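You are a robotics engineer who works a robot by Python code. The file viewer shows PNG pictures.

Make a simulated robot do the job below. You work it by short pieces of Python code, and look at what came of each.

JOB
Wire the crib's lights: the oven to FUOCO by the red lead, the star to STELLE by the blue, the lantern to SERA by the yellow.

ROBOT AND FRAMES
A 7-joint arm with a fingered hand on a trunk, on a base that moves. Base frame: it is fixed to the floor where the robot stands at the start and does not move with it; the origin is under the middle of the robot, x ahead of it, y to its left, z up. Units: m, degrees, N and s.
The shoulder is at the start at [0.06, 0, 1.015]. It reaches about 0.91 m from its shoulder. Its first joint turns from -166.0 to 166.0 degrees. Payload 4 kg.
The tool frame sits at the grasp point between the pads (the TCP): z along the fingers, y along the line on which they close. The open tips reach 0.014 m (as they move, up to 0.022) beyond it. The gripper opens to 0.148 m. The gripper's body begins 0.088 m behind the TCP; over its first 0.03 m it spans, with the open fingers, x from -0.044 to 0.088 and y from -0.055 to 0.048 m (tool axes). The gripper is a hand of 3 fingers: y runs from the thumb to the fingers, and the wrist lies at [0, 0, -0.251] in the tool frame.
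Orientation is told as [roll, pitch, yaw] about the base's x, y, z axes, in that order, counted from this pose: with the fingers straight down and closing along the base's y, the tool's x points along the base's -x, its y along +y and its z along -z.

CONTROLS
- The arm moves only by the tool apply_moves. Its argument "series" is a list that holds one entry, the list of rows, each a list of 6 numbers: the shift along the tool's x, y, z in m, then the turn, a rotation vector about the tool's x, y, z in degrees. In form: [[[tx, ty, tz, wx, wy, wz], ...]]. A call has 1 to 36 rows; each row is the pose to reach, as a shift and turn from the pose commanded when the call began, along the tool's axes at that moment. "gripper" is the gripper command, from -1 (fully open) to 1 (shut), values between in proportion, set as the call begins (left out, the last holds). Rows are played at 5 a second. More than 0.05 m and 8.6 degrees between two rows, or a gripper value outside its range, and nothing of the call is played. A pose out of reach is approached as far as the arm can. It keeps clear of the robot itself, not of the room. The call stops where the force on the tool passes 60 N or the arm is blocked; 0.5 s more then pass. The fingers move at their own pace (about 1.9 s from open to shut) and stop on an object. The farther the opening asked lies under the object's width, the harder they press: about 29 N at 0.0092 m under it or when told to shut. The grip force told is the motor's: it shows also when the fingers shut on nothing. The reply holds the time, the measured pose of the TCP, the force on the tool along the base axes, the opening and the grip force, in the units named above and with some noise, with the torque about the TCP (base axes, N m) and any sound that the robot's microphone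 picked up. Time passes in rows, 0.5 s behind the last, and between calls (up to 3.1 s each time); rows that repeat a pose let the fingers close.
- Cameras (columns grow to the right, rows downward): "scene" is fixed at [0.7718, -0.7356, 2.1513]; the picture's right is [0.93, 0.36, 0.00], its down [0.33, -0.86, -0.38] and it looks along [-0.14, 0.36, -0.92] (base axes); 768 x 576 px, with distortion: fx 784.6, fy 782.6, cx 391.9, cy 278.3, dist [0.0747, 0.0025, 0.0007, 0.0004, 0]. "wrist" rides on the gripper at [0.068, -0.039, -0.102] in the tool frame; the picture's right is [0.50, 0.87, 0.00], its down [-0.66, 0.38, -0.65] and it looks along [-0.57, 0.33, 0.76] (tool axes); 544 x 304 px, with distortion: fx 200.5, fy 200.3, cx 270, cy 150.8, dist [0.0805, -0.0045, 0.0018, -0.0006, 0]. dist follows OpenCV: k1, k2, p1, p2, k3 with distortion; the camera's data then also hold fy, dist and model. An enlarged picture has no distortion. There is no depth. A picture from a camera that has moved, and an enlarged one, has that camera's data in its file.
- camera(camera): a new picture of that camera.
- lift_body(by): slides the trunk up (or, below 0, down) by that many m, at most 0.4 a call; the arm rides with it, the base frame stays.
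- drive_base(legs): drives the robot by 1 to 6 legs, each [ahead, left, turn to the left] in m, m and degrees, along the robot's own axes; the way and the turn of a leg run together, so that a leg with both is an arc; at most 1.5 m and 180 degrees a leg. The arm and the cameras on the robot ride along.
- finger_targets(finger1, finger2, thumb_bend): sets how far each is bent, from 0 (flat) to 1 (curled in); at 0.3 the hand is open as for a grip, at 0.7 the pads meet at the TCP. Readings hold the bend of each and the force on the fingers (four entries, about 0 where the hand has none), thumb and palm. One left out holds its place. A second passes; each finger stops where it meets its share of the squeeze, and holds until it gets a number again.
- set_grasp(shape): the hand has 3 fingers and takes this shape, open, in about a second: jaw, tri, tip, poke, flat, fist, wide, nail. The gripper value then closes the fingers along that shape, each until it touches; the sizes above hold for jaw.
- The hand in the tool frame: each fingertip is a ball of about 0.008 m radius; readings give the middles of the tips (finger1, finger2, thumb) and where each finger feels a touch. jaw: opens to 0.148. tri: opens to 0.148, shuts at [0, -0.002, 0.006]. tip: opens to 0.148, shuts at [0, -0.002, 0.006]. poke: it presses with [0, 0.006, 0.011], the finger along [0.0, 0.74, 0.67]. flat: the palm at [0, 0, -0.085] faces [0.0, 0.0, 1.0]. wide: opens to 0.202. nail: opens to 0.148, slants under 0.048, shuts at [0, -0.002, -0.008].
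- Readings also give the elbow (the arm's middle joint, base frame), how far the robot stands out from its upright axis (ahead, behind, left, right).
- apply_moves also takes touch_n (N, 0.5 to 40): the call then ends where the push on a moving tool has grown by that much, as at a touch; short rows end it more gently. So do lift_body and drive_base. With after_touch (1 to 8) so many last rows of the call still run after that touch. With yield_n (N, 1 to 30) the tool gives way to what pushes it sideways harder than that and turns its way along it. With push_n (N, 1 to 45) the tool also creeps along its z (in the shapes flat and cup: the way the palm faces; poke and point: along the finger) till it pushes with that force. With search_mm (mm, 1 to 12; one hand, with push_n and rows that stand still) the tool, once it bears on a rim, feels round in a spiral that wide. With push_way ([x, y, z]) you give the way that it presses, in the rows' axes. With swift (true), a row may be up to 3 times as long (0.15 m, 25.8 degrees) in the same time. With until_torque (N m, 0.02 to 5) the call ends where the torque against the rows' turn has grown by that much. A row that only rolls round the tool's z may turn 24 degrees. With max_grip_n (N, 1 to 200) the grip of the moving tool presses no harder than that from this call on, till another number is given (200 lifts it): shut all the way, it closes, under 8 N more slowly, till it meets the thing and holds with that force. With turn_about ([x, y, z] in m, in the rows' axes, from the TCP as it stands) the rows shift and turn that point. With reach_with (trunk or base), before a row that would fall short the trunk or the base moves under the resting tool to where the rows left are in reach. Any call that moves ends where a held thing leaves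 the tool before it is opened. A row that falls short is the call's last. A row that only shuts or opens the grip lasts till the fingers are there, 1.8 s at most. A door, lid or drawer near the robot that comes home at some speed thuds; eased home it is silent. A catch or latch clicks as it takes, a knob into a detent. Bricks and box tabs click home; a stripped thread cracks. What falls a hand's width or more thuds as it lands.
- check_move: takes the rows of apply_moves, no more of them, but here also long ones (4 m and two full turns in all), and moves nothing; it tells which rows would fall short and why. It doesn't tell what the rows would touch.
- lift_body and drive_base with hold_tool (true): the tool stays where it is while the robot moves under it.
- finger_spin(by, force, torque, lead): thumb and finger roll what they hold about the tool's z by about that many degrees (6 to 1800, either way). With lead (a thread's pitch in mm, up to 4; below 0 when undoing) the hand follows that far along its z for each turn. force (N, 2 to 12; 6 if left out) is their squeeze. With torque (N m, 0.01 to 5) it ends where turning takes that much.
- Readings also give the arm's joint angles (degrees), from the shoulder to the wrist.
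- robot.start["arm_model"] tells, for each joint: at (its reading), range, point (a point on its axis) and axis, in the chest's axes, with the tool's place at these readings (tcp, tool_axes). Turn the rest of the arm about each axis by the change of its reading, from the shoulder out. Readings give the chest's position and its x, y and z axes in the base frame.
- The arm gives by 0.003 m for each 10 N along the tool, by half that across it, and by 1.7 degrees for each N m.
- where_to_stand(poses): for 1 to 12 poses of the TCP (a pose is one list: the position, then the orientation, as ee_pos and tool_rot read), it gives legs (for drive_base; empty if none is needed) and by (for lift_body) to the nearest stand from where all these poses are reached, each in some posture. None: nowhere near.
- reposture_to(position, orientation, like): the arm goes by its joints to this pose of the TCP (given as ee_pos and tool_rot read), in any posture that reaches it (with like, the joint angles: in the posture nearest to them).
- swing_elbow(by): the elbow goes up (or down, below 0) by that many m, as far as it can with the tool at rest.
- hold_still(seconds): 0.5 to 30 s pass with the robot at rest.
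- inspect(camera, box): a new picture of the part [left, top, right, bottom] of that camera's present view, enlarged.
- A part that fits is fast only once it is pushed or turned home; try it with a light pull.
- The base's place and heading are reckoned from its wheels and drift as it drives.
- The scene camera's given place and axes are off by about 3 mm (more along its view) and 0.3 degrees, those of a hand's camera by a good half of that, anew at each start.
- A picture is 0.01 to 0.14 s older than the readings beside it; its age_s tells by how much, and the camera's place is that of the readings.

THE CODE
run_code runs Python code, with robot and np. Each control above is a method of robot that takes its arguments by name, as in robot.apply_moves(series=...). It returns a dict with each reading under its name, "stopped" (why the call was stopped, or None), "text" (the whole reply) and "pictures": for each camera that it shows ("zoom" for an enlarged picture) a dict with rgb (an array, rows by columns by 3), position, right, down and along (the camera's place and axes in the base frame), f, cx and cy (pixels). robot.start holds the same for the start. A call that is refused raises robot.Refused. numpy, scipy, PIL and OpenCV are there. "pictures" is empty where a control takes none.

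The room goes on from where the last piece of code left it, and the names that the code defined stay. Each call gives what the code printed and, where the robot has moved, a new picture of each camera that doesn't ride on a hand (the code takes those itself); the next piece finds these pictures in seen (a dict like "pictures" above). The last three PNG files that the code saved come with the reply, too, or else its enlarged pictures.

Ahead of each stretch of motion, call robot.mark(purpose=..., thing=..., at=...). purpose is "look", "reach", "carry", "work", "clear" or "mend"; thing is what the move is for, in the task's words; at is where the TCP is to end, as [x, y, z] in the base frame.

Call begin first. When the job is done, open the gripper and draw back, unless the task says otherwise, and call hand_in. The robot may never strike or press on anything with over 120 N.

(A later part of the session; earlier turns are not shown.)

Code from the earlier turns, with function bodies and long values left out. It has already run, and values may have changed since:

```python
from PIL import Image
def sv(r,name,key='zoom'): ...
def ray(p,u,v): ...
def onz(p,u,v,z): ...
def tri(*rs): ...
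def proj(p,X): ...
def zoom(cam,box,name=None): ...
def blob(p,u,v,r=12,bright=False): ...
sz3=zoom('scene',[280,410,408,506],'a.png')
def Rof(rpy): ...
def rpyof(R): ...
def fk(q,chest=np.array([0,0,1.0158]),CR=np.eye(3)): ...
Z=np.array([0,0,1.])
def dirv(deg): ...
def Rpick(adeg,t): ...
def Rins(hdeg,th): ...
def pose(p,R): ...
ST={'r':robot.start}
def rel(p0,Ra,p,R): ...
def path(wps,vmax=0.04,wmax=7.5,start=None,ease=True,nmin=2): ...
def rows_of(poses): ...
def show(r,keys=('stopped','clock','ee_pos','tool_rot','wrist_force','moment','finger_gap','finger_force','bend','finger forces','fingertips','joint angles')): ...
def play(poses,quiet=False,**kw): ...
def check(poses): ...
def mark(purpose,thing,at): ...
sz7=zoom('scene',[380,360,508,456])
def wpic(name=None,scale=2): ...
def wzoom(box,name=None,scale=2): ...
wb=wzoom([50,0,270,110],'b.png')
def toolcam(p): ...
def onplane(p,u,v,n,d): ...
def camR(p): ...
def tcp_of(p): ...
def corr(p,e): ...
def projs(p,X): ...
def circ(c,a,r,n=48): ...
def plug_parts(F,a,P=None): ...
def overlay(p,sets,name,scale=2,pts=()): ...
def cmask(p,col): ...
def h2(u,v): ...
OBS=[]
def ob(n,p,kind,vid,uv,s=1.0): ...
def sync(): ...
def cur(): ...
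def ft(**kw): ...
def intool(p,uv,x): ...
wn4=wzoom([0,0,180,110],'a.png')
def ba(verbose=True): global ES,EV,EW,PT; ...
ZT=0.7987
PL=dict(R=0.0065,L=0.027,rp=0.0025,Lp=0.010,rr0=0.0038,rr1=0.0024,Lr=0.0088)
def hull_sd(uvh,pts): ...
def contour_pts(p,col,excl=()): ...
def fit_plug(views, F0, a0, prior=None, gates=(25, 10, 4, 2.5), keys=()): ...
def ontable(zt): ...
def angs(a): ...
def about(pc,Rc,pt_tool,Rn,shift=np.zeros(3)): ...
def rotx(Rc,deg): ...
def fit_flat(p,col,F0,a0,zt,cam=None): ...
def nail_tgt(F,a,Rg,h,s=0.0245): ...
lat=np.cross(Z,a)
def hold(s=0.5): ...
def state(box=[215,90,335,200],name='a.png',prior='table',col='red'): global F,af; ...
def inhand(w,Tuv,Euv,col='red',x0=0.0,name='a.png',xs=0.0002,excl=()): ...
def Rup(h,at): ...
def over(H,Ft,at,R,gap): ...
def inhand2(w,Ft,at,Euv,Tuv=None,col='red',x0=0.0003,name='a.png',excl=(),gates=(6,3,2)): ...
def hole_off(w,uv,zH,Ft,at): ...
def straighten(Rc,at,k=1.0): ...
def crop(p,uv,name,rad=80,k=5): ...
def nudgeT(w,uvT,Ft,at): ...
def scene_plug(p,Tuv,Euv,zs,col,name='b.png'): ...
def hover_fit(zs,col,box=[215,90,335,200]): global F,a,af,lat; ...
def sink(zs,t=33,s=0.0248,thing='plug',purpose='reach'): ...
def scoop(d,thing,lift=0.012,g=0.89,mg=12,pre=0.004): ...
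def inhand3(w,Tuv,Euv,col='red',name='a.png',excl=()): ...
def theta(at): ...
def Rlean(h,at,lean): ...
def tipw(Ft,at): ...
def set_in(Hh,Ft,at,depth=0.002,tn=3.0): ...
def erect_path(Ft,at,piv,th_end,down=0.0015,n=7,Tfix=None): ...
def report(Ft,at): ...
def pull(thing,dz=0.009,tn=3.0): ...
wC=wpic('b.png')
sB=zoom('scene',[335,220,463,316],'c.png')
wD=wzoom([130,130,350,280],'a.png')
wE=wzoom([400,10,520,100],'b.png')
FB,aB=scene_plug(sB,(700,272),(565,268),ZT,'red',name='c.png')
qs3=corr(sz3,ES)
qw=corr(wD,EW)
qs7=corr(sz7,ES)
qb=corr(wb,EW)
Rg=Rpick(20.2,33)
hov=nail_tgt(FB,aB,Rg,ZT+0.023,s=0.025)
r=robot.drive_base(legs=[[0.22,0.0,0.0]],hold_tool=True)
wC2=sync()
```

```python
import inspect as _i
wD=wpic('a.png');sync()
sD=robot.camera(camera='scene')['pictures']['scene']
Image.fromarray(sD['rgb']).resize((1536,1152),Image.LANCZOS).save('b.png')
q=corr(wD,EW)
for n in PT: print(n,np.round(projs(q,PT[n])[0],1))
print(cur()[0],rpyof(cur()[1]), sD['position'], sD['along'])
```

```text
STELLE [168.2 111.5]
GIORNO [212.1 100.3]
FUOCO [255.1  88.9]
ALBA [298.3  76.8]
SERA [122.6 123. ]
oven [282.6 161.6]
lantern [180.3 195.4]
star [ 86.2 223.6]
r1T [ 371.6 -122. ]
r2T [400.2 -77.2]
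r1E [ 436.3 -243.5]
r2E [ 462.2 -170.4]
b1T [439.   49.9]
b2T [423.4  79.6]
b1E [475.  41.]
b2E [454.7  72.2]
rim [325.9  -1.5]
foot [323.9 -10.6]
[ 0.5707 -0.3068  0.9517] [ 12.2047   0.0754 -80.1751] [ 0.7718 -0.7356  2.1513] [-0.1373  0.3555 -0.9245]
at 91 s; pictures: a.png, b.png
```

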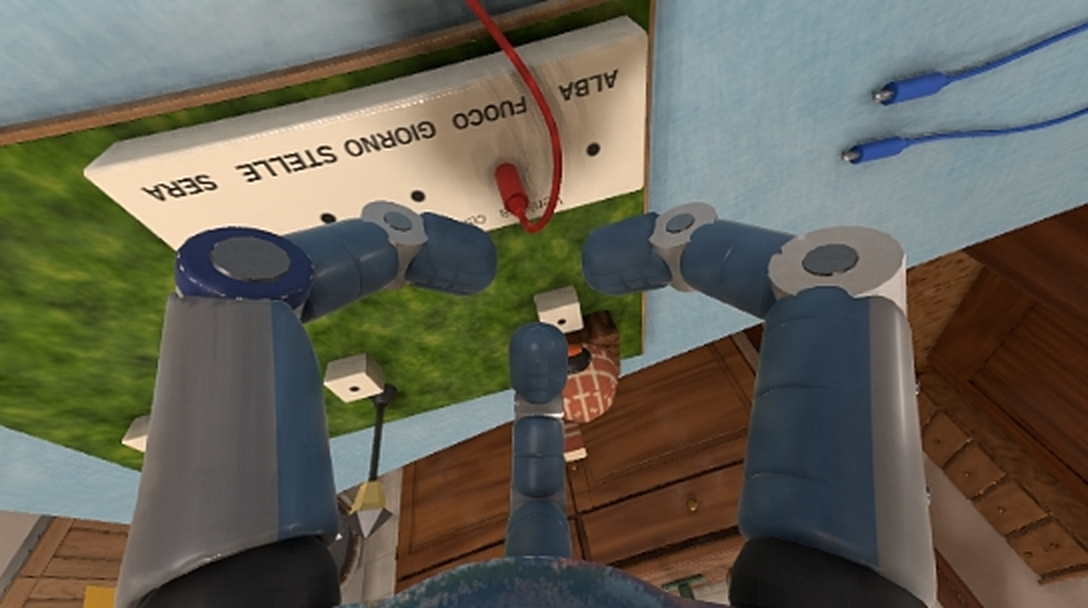

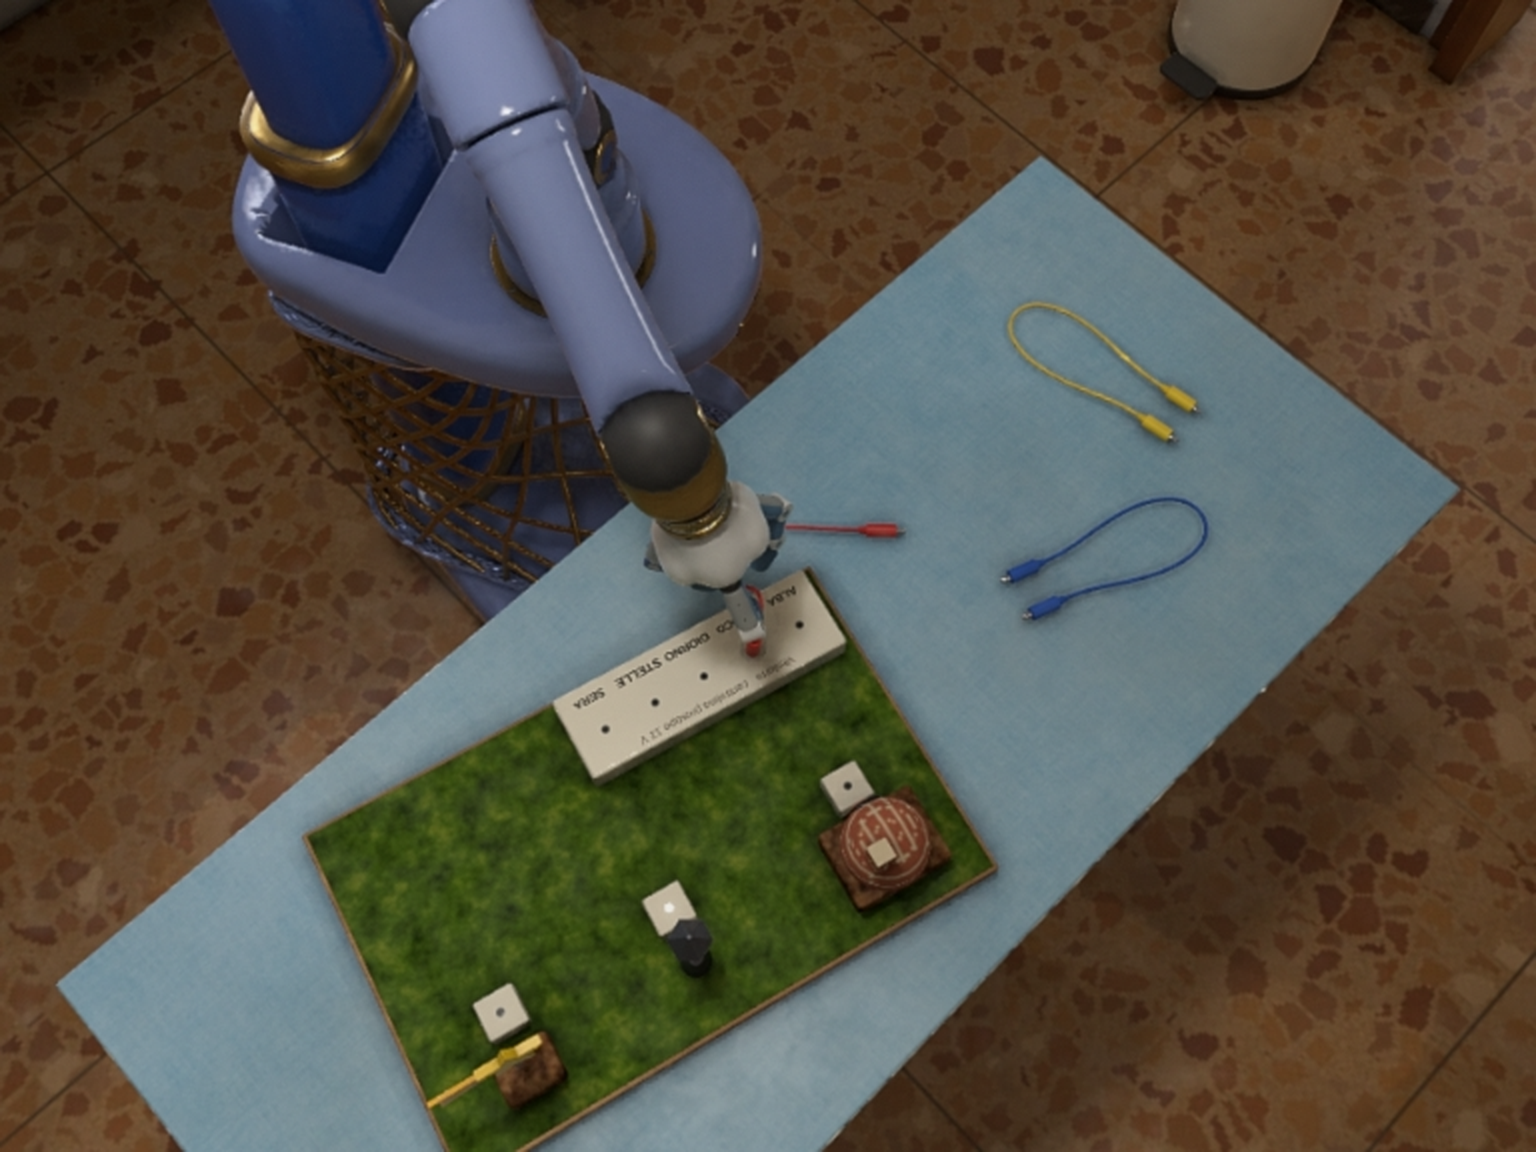

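```python
meas={}
for n,(u,v) in dict(ALBA=(296.3,74.3),GIORNO=(208.8,97.8),STELLE=(164,109),oven=(280.8,160.3),lantern=(176.8,194.3)).items():
    w=wzoom([int(u)-45,int(v)-25,int(u)+45,int(v)+25])
    # predicted location in zoom
    o,d=ray(wD,u,v);uv=projs(w,o+d*0.2)[0]
    b=blob(w,*uv,r=22 if n in('ALBA','GIORNO','STELLE') else 16)
    Hh=onz(corr(w,EW),b[0],b[1],PT[n][2]);meas[n]=Hh
    print(n,np.round(b,1),Hh,Hh-PT[n])
def fitdrift(meas,names):
    A=np.array([PT[n][:2] for n in names]);B=np.array([meas[n][:2] for n in names])
    ca,cb=A.mean(0),B.mean(0);H=(A-ca).T@(B-cb);th=np.arctan2(H[0,1]-H[1,0],H[0,0]+H[1,1])
    Rm=np.array([[np.cos(th),-np.sin(th)],[np.sin(th),np.cos(th)]]);t=cb-Rm@ca
    print('th',np.degrees(th),'t',t,'res',(A@Rm.T+t-B))
    return Rm,t
Rm,tm=fitdrift(meas,['ALBA','GIORNO','oven','lantern'])
```

```text
ALBA [275.  154.2  37.8] [ 0.6163 -0.2841  0.8444] [-0.0036  0.0005  0.    ]
GIORNO [273.8 158.9  37.5] [ 0.5555 -0.3586  0.8444] [-0.004   0.0006  0.    ]
STELLE [266.9 157.7  37.4] [ 0.5252 -0.3962  0.8443] [-0.004   0.0003  0.    ]
oven [276.7 158.8  19.8] [ 0.705  -0.4033  0.8368] [-0.0042 -0.      0.    ]
lantern [273.1 155.2  19.2] [ 0.6023 -0.5515  0.8371] [-0.0058  0.0012  0.    ]
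th -0.44204569058018467 t [-0.0013  0.0054] res [[ 0.0001  0.0001]
 [-0.0001  0.0004]
 [-0.0002 -0.    ]
 [ 0.0002 -0.0005]]
at 91 s; pictures: 280_zoom.png, 281_zoom.png, 282_zoom.png
```

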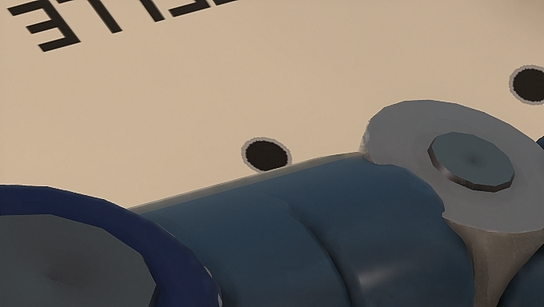

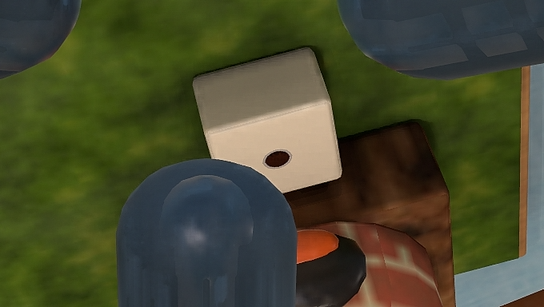

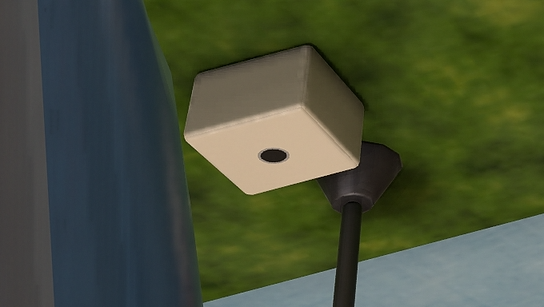

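```python
R3=np.eye(3);R3[:2,:2]=Rm;t3=np.array([tm[0],tm[1],0])
def D(X):return R3@np.array(X)+t3
PN_={n:D(PT[n]) for n in PT}
def Dcam(q):
    q=dict(q);q['position']=D(q['position'])
    for k in('right','down','along'):q[k]=R3@np.array(q[k])
    return q
def sc(p):return Dcam(corr(p,ES))
def scene_plug(p,Tuv,Euv,zs,col,name='b.png'):
    q=sc(p);T=onz(q,*Tuv,zs+0.0065);E=onz(q,*Euv,zs+0.0065);a=(T-E)/np.linalg.norm(T-E)
    F,a,e=fit_plug([(q,contour_pts(p,col))],T-0.0075*a,a,prior=lambda F,a:[(F[2]-zs-PL['R'])/0.00005,a[2]/0.001],gates=(5,3,2))
    print('scene plug',F,angs(a),e,'len',np.linalg.norm(T-E))
    if name:overlay(q,plug_parts(F,a),name,scale=1)
    return F,a
sz=zoom('scene',[360,220,488,316],'a.png')
FB2=D(FB);aB2=R3@aB
q=sc(sz);uvT=projs(q,FB2+0.0075*aB2)[0];uvE=projs(q,FB2-0.0358*aB2)[0]
F,af=scene_plug(sz,uvT,uvE,ZT,'red')
a=af.copy();a[2]=0;a/=np.linalg.norm(a)
Rg=Rpick(angs(a)[0],33);hov=nail_tgt(F,a,Rg,ZT+0.023,s=0.025)
pc,Rc=cur()
wps=[(np.array([0.595,-0.262,0.958]),Rpick(130,3)),(np.array([0.635,-0.185,0.93]),Rpick(65,20)),(hov+np.array([0.003,0.001,0.035]),Rpick(24,32)),(hov,Rg)]
pp=path(wps,vmax=0.04,wmax=8);print(len(pp),hov);check(pp)
```

```text
scene plug [ 0.663  -0.1505  0.8052] (19.8, 0.0) [(189, 1.07)] len 0.043299873149058345
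24 [ 0.6519 -0.1545  0.8207]
every row is in reach
fingertips at the last pose, as now bent (base frame): [[0.646, -0.178, 0.821], [0.632, -0.14, 0.821], [0.667, -0.149, 0.84]]
at 91 s; pictures: scene, a.png, b.png
```

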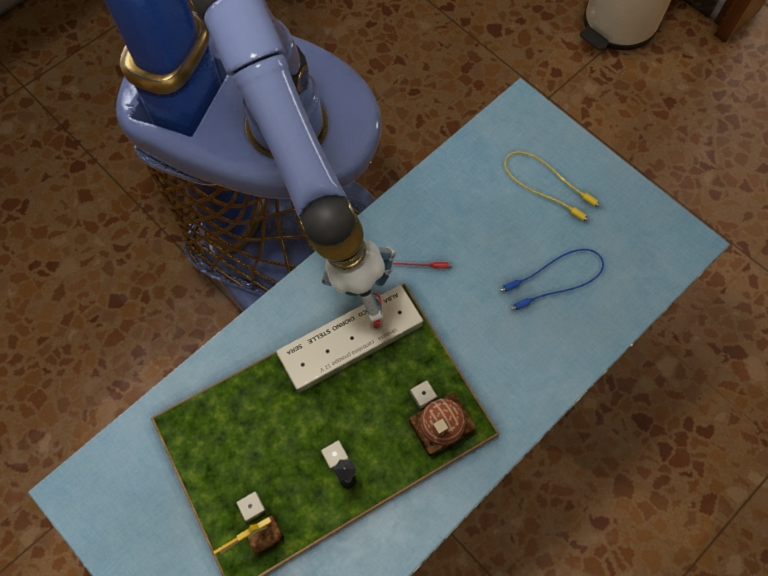

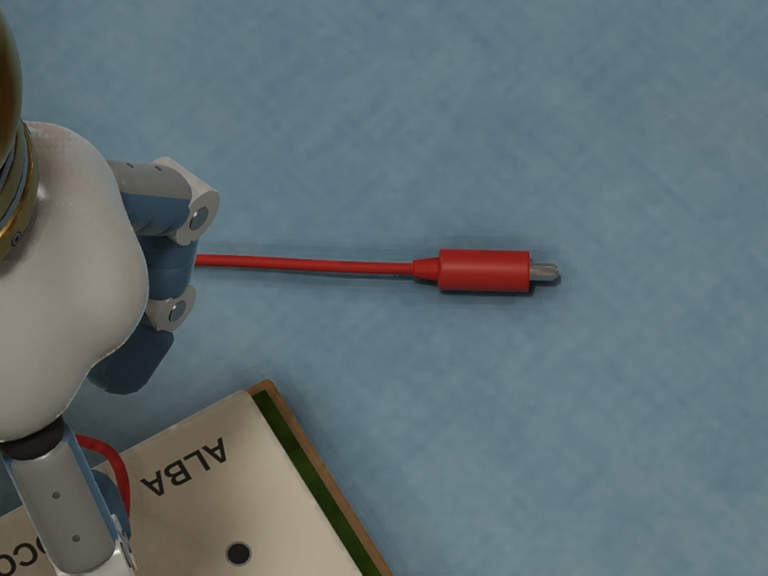

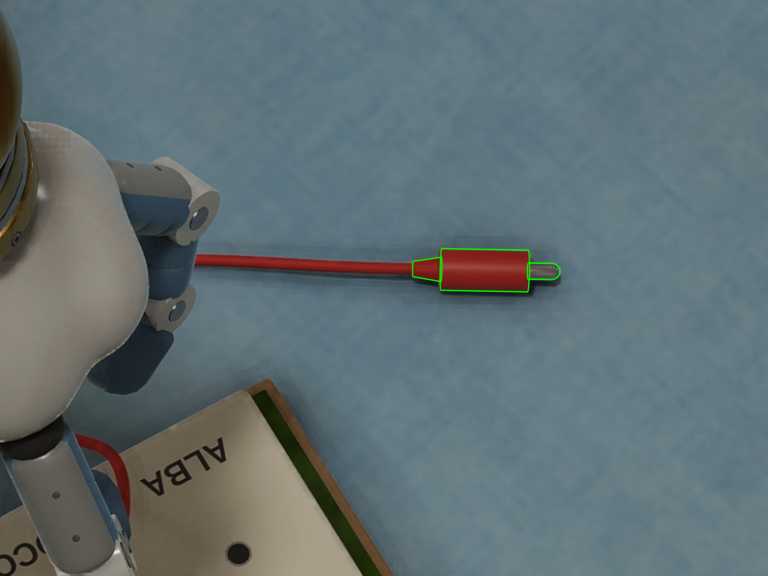

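```python
mark('reach','red lead: second plug',hov)
r=play(pp,gripper=0.64)
w=hover_fit(ZT,'red')
wpic('c.png');
```

```text
{'stopped': None, 'clock': 96.3, 'ee_pos': [0.6508, -0.1551, 0.8193], 'tool_rot': [-33.1, -0.1, 109.7], 'wrist_force': [0.5, -0.2, 0.4], 'moment': [0.0, -0.01, 0.02], 'finger_gap': 0.0272, 'finger_force': 0.1, 'bend': [0.68, 0.68, 0.56], 'finger forces': [0.1, 0.0, 0.1, 0.0, 0.0, 0.1], 'fingertips': [[0.0186, 0.0112, -0.0077], [-0.0186, 0.0109, -0.0078], [-0.0003, -0.0223, -0.0073]], 'joint angles': [74.0, 27.4, 39.1, 134.9, 62.5, 13.1, 59.3]}
["joints allow a turn about the tool's z of: [120.0, -360.0]"]
tcp [ 0.6483 -0.1556  0.8183] [-33.0697  -0.0168 109.6653]
F [ 0.6602 -0.1516  0.8052] (19.5, -0.0) [(181, 1.44)]
fingers ax,lat,h -0.026098174837434204 0.00018490884004309432 0.020086029481411583
at 96 s; pictures: scene, a.png, c.png
```

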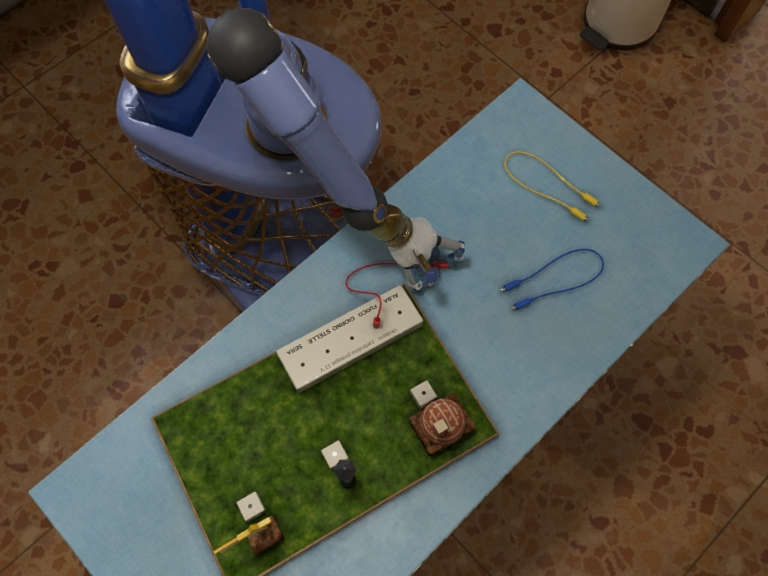

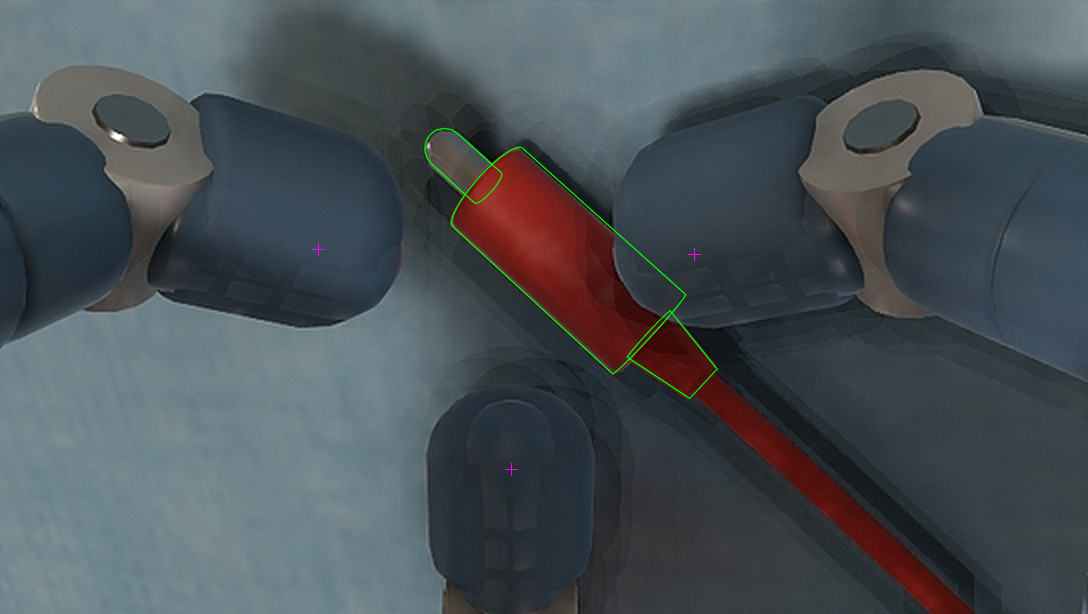

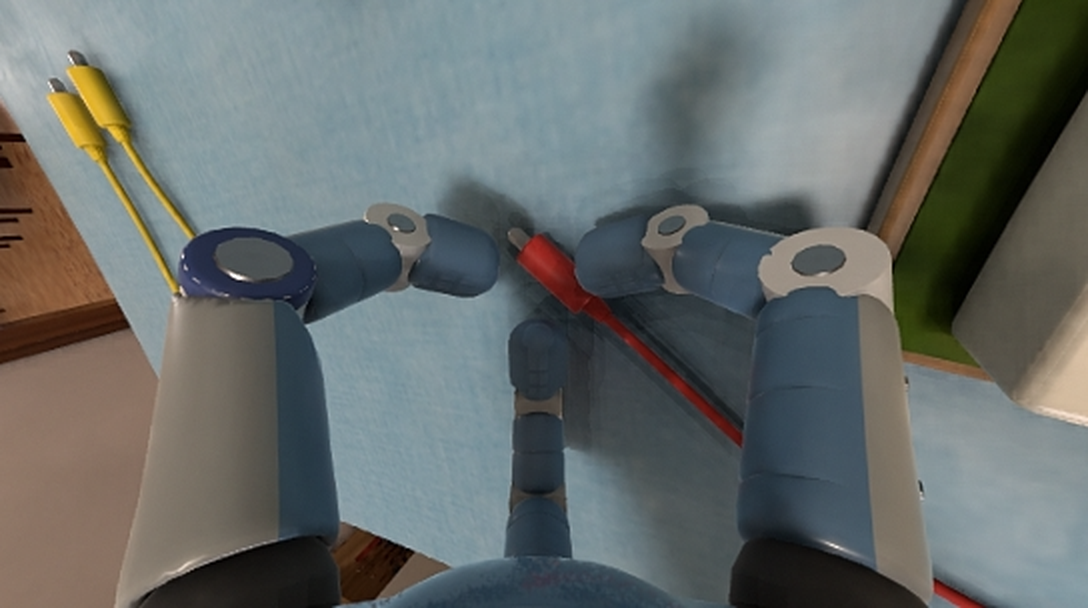

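```python
for i in range(4):
    sync();print(cur()[0],rpyof(cur()[1]))
w=hover_fit(ZT,'red')
q=corr(w,EW);Ff,aff,e=fit_plug([(q,contour_pts(w,'red',excl=[(300,100,350,166)]))],F,af,prior=lambda F,a:[a[2]/0.001],gates=(4,2.5,2));print(Ff,angs(aff),e)
```

```text
[ 0.6483 -0.1556  0.8183] [-33.0697  -0.0168 109.6653]
[ 0.6483 -0.1556  0.8183] [-33.0697  -0.0168 109.6653]
[ 0.6483 -0.1556  0.8183] [-33.0697  -0.0168 109.6653]
[ 0.6483 -0.1556  0.8183] [-33.0697  -0.0168 109.6653]
tcp [ 0.6483 -0.1556  0.8183] [-33.0697  -0.0168 109.6653]
F [ 0.6603 -0.1516  0.8052] (19.4, 0.0) [(180, 1.43)]
fingers ax,lat,h -0.026101092954740158 0.00019152331045748906 0.020086029481411583
[ 0.6604 -0.151   0.804 ] (19.3, 0.0) [(157, 1.2)]
at 96 s; pictures: a.png
```

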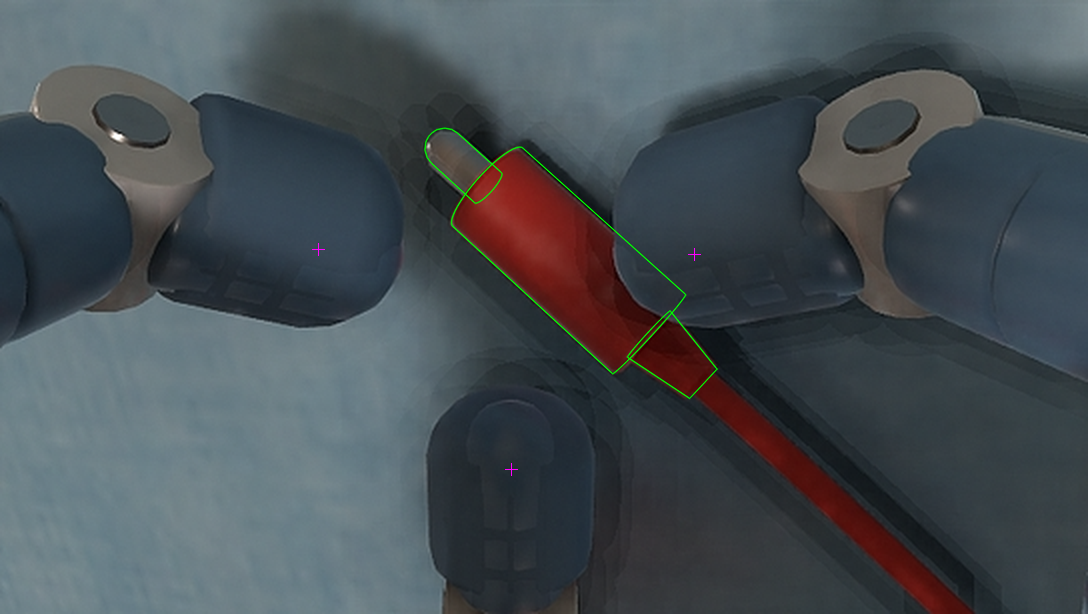

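```python
F=np.array([Ff[0],Ff[1],ZT+0.0065])
r=sink(ZT,thing='red lead: second plug')
w=hover_fit(ZT,'red')
```

```text
{'stopped': "stopped in row 7: the force on the tool changed by as much as was asked; the commanded pose now lies on the row's line, as far along as the tool got", 'clock': 98.1, 'ee_pos': [0.6535, -0.1523, 0.8075], 'tool_rot': [-33.1, 0.0, 109.8], 'wrist_force': [-0.2, -0.6, 0.9], 'moment': [-0.02, 0.03, 0.0], 'finger_gap': 0.027, 'finger_force': 0.1, 'bend': [0.68, 0.68, 0.56], 'finger forces': [1.1, 0.4, 0.0, 0.0, 0.1, 0.1], 'fingertips': [[0.0179, 0.0105, -0.0073], [-0.0196, 0.0098, -0.0084], [-0.0003, -0.0223, -0.0073]], 'joint angles': [76.3, 31.4, 42.5, 134.8, 63.1, 8.9, 57.1]}
['touch: [[0.0187, 0.0162, -0.0007], [-0.0189, 0.0149, -0.001], -]', "joints allow a turn about the tool's z of: [130.0, -360.0]", "stopped in row 7: the force on the tool changed by as much as was asked; the commanded pose now lies on the row's line, as far along as the tool got"]
tcp [ 0.6517 -0.1539  0.8065] [-33.0328   0.0382 109.7991]
F [ 0.6614 -0.1513  0.8052] (19.9, -0.0) [(232, 1.43)]
fingers ax,lat,h -0.02276512046512368 0.001753776461613942 0.008888747926769192
at 98 s; pictures: scene, a.png
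```

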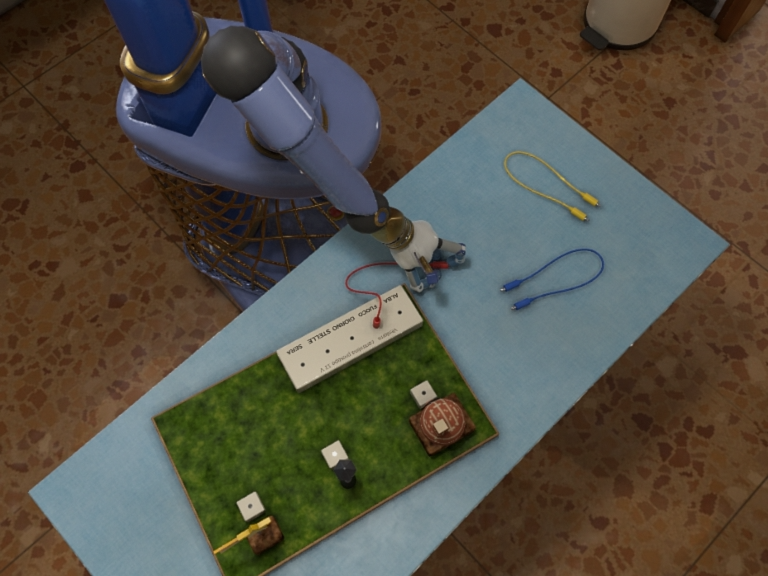

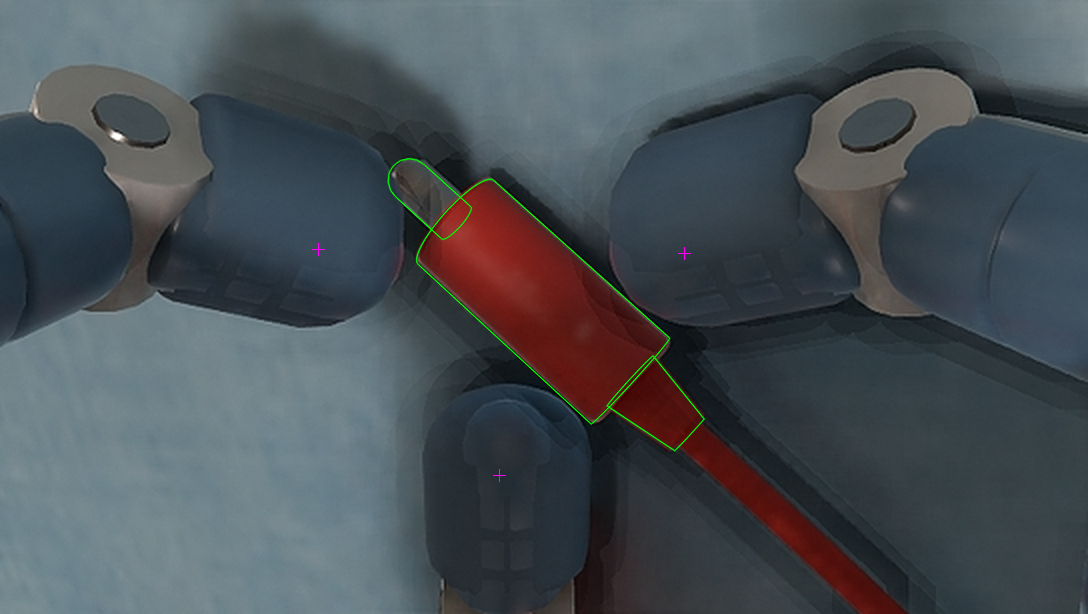

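```python
r=scoop(-0.002*a-0.0013*lat,'red lead: second plug')
sync();w=wzoom([215,90,335,200],'a.png')
```

```text
{'stopped': None, 'clock': 100.4, 'ee_pos': [0.6508, -0.1555, 0.8264], 'tool_rot': [-53.0, 0.0, 109.7], 'wrist_force': [-0.1, 0.1, 0.3], 'moment': [-0.01, 0.02, 0.02], 'finger_gap': 0.0122, 'finger_force': 12.3, 'bend': [0.73, 0.73, 0.61], 'finger forces': [9.8, 10.3, 0.0, 0.1, 2.5, 0.1], 'fingertips': [[0.0126, 0.0052, -0.009], [-0.0119, 0.0048, -0.0094], [0.0004, -0.0103, -0.011]], 'joint angles': [110.3, 64.0, 69.1, 139.9, 55.1, -5.4, 39.8]}
['touch: [[0.0057, 0.0055, -0.002], [-0.0054, 0.0059, -0.0029], [-0.0016, -0.0042, -0.0042]]', "joints allow a turn about the tool's z of: [170.0, -360.0]"]
at 100 s; pictures: scene, a.png
```

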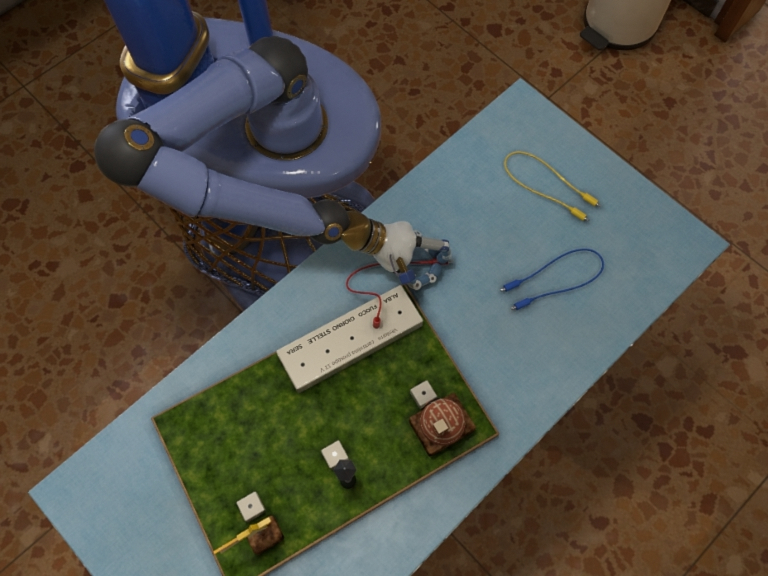

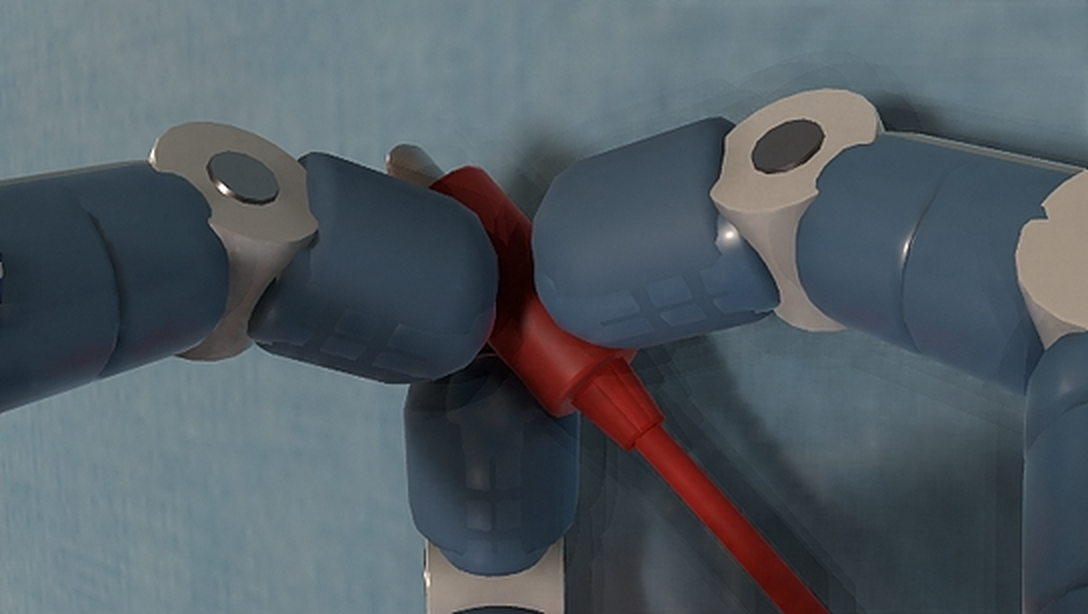

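```python
Ft,at=inhand3(w,h2(407,163),h2(646,435),'red')
print(ST['r']['text'])
H=PN_['oven'];Ri=Rlean(138,at,15);hov=over(H,Ft,at,Ri,0.008);print(hov,rpyof(Ri))
pc,Rc=cur()
wps=[(pc+np.array([0.012,-0.012,0.05]),Rpick(28,38)),(np.array([0.69,-0.27,0.925]),Rpick(75,2)),(hov+np.array([-0.004,0.012,0.04]),Rpick(128,-28)),(hov,Ri)]
pp=path(wps,vmax=0.035,wmax=7.5);print(len(pp));check(pp)
```

```text
keys [ 0.0002 -0.0143  0.015 ] [ 0.0002  0.0169 -0.0151] 0.04332148297471337 theta 46.06071095474994
fit [-0.0001 -0.009   0.0096] [-0.0027 -0.7333  0.6799] [(121, 1.03)] theta 47.1600791982603 side -0.15261772194937653
  s 0.0185 x 0.0058 n -0.0014
  s 0.0194 x -0.0053 n -0.001
  s 0.0129 x -0.0015 n 0.0069
clock: 100.4
ee_pos: [0.6508, -0.1555, 0.8264]
tool_rot: [-53.0, 0.0, 109.7]
wrist_force: [-0.1, 0.1, 0.3]
moment: [-0.01, 0.02, 0.02]
finger_gap: 0.0122
finger_force: 12.3
shape: nail
bend: [0.73, 0.73, 0.61]
finger forces: [9.8, 10.3, 0.0, 0.1, 2.5, 0.1]
fingertips: [[0.0126, 0.0052, -0.009], [-0.0119, 0.0048, -0.0094], [0.0004, -0.0103, -0.011]]
touch: [[0.0057, 0.0055, -0.002], [-0.0054, 0.0059, -0.0029], [-0.0016, -0.0042, -0.0042]]
joint angles: [110.3, 64.0, 69.1, 139.9, 55.1, -5.4, 39.8]
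elbow: [0.1979, -0.2996, 1.1494]
joints allow a turn about the tool's z of: [170.0, -360.0]
trunk travel left (down, up): [-0.45, 0.14]
robot x, y, heading: [0.2116, 0.003, -0.2]
stands out: [0.457, 0.324, 0.314, 0.374]
chest position: [0.2137, 0.0012, 1.0152]
chest axes: [[1.0, -0.0019, 0.0002], [0.0019, 1.0, 0.0002], [-0.0002, -0.0002, 1.0]]
[ 0.7086 -0.4066  0.8674] [  32.1601    0.1526 -131.9334]
22
every row is in reach
fingertips at the last pose, as now bent (base frame): [[0.718, -0.398, 0.879], [0.702, -0.416, 0.879], [0.699, -0.397, 0.872]]
at 100 s; pictures: scene, a.png
```

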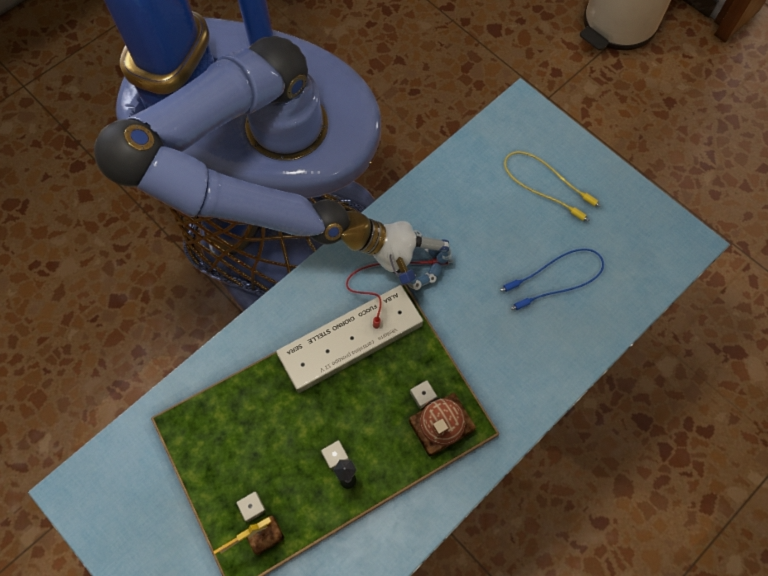

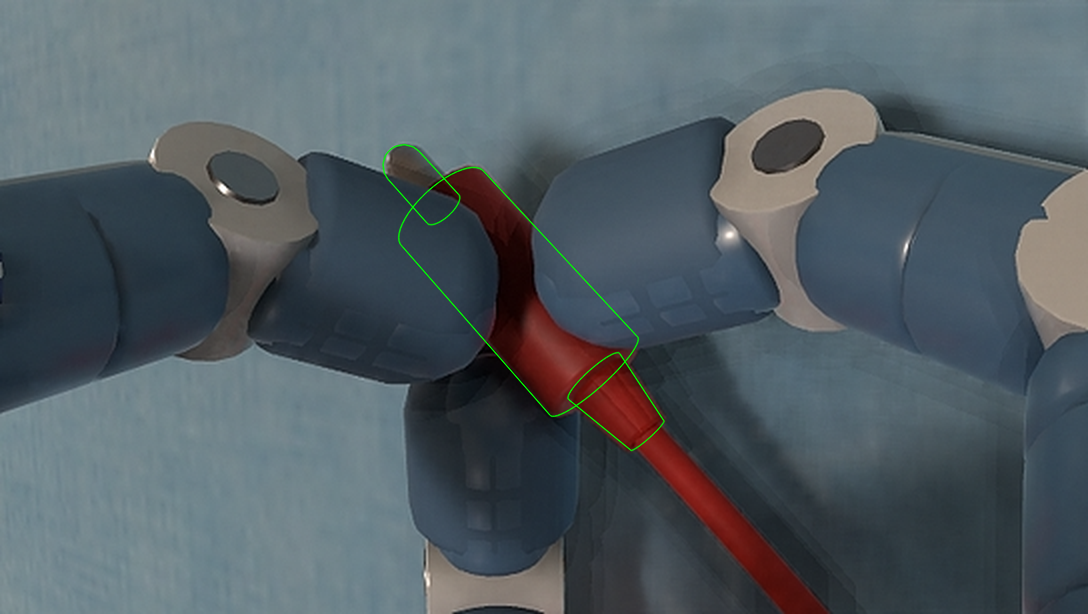

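```python
mark('carry','red lead: second plug to the oven socket',hov)
r=play(pp)
sync();w0=wzoom([215,90,335,200],'b.png');w=wzoom([225,95,285,140],'a.png');wpic('c.png')
print(cur()[0]); print('pred hole',projs(corr(w,EW),H)*2,'pred T',projs(corr(toolcam(w),EW),Ft+0.0075*at)*2)
```

```text
{'stopped': None, 'clock': 105.3, 'ee_pos': [0.7097, -0.4055, 0.8684], 'tool_rot': [31.9, -0.1, -131.9], 'wrist_force': [0.5, -0.3, -0.4], 'moment': [0.03, 0.04, 0.03], 'finger_gap': 0.007, 'finger_force': 1.5, 'bend': [0.72, 0.73, 0.62], 'finger forces': [3.3, 3.3, 0.0, 0.0, 0.0, 0.0], 'fingertips': [[0.0118, 0.0053, -0.0066], [-0.0117, 0.0034, -0.0077], [0.0003, -0.0103, -0.0089]], 'joint angles': [62.1, 34.0, 24.7, 103.0, -43.5, 17.4, 35.3]}
['touch: [[0.0061, 0.006, -0.0066], [-0.0063, 0.0062, -0.0064], -]', "joints allow a turn about the tool's z of: [230.0, -230.0]"]
[ 0.7096 -0.4071  0.8671]
pred hole [[360.4453 199.2987]] pred T [[471.9882 335.7978]]
at 106 s; pictures: scene, b.png, a.png, c.png
```

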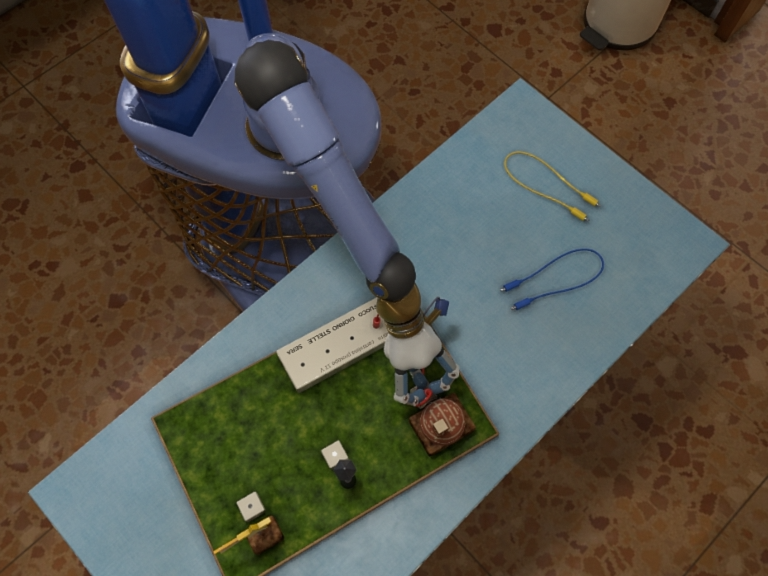

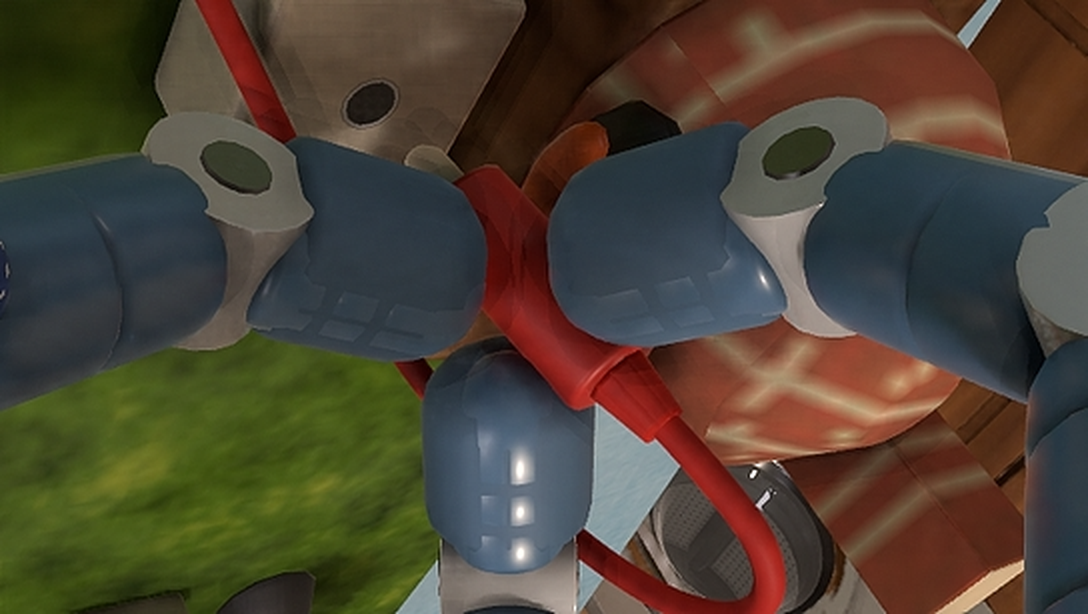

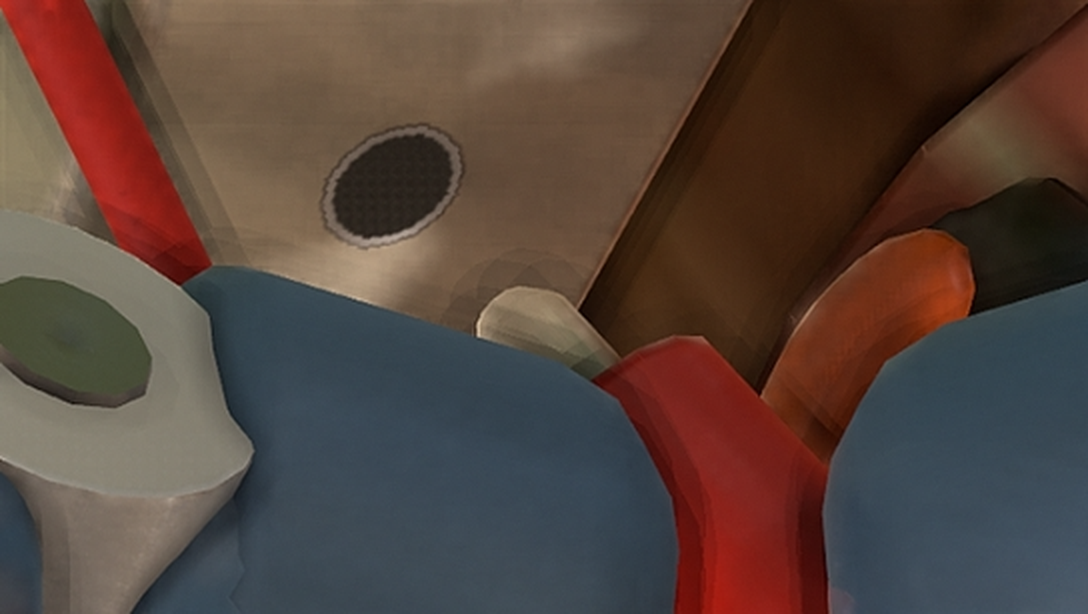

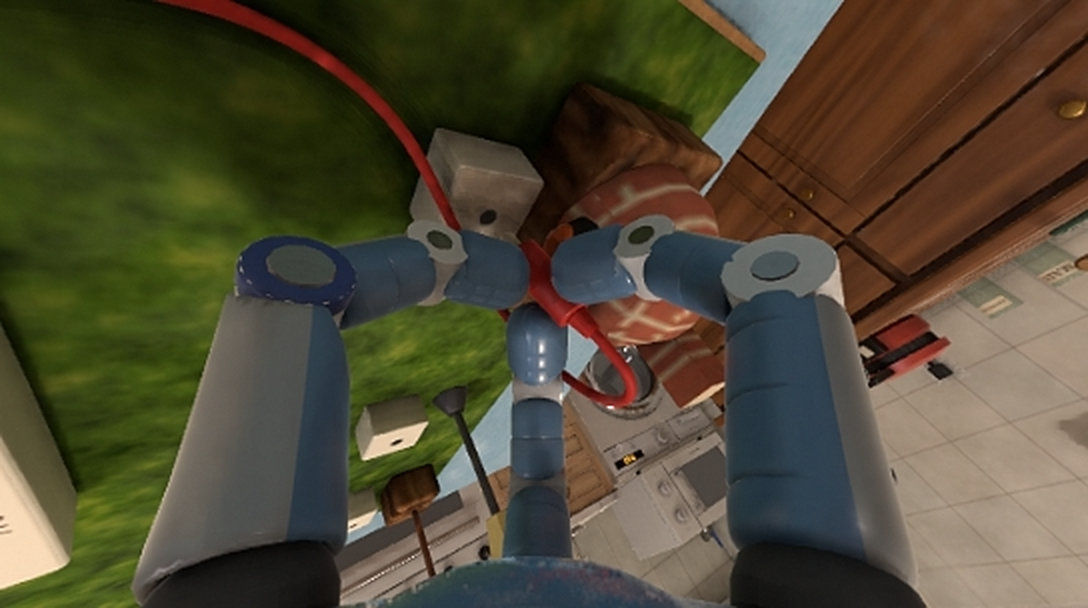

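```python
Ft,at=inhand3(w0,h2(428,170),h2(661,425),'red',name='b.png')
q=corr(toolcam(w),EW);print('pred T',projs(q,Ft+0.0075*at)*2+0.5)
Ft,at=nudgeT(w,h2(526,336),Ft,at);print(Ft,at,theta(at))
overlay(q,plug_parts(Ft,at),'a.png')
Hh,Tw,aw=hole_off(w,h2(393,186),H[2],Ft,at)
# hole size check
q=corr(w,EW)
print([onz(q,*h2(*uv),H[2])-Hh for uv in ((322,207),(463,164),(415,124),(365,248))])
```

```text
keys [ 0.     -0.0114  0.0159] [ 0.      0.0194 -0.0122] 0.041695982975441505 theta 47.59593306497189
fit [-0.0006 -0.0058  0.0123] [-0.0315 -0.704   0.7095] [(108, 0.78)] theta 44.776885886022406 side -1.8066281474678088
  s 0.0219 x 0.006 n 0.0049
  s 0.0215 x -0.0064 n 0.0046
pred T [[532.3649 344.4596]]
[-0.0005 -0.0062  0.0125] [-0.0255 -0.7084  0.7053] 45.124295873796605
hole [ 0.7065 -0.4034  0.8368] tip [ 0.7084 -0.407   0.8434] d [-0.0018  0.0036 -0.0066] axis [-0.1884  0.1337 -0.973 ] tilt 13.355424566834111
[array([-0.0037,  0.0008,  0.    ]), array([ 0.0038, -0.0008,  0.    ]), array([0.0021, 0.0033, 0.    ]), array([-0.0024, -0.0032,  0.    ])]
at 106 s; pictures: b.png, a.png
```

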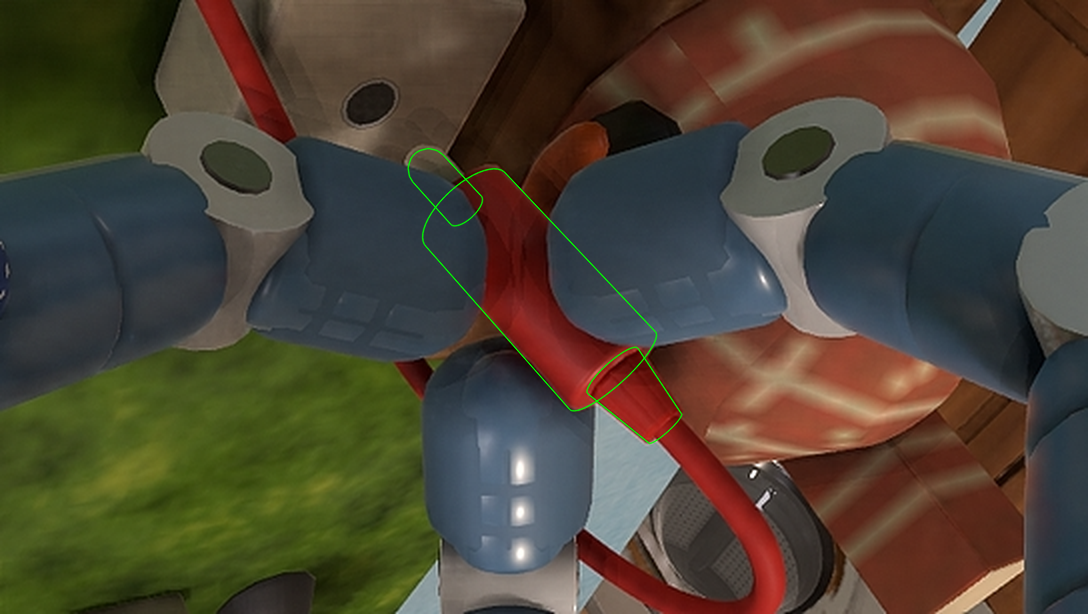

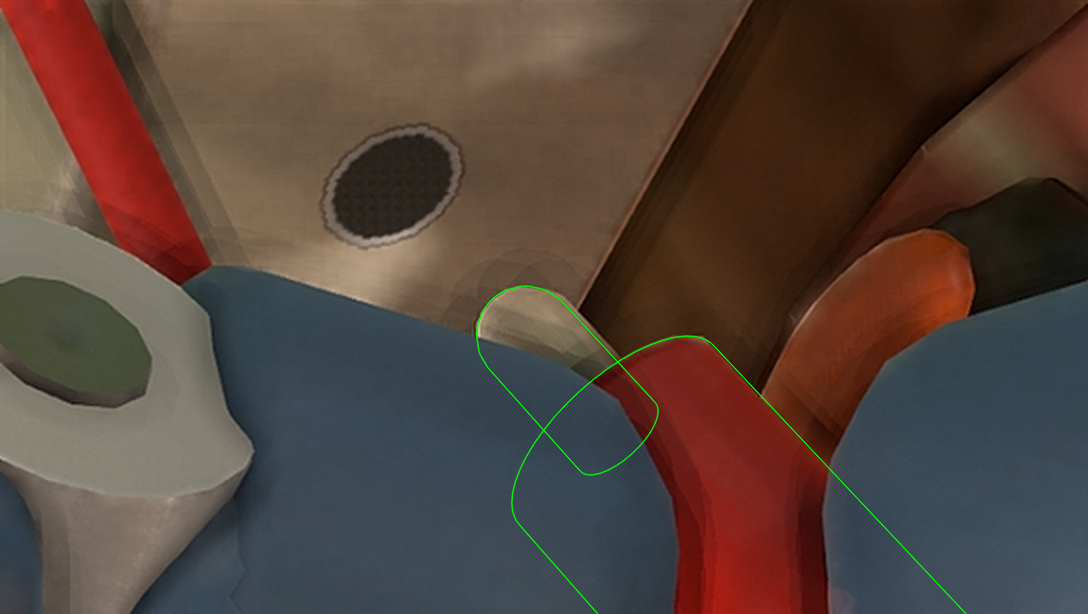

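```python
sz=zoom('scene',[385,355,465,415],'a.png')
q=sc(sz);pc,Rc=cur()
overlay(q,plug_parts(pc+Rc@Ft,Rc@at),'b.png',scale=1,pts=[pc+Rc@np.array(t) for t in ST['r']['fingertips']])
w2=wzoom([245,105,305,150],'c.png')
```

```text
at 106 s; pictures: a.png, b.png, c.png
```

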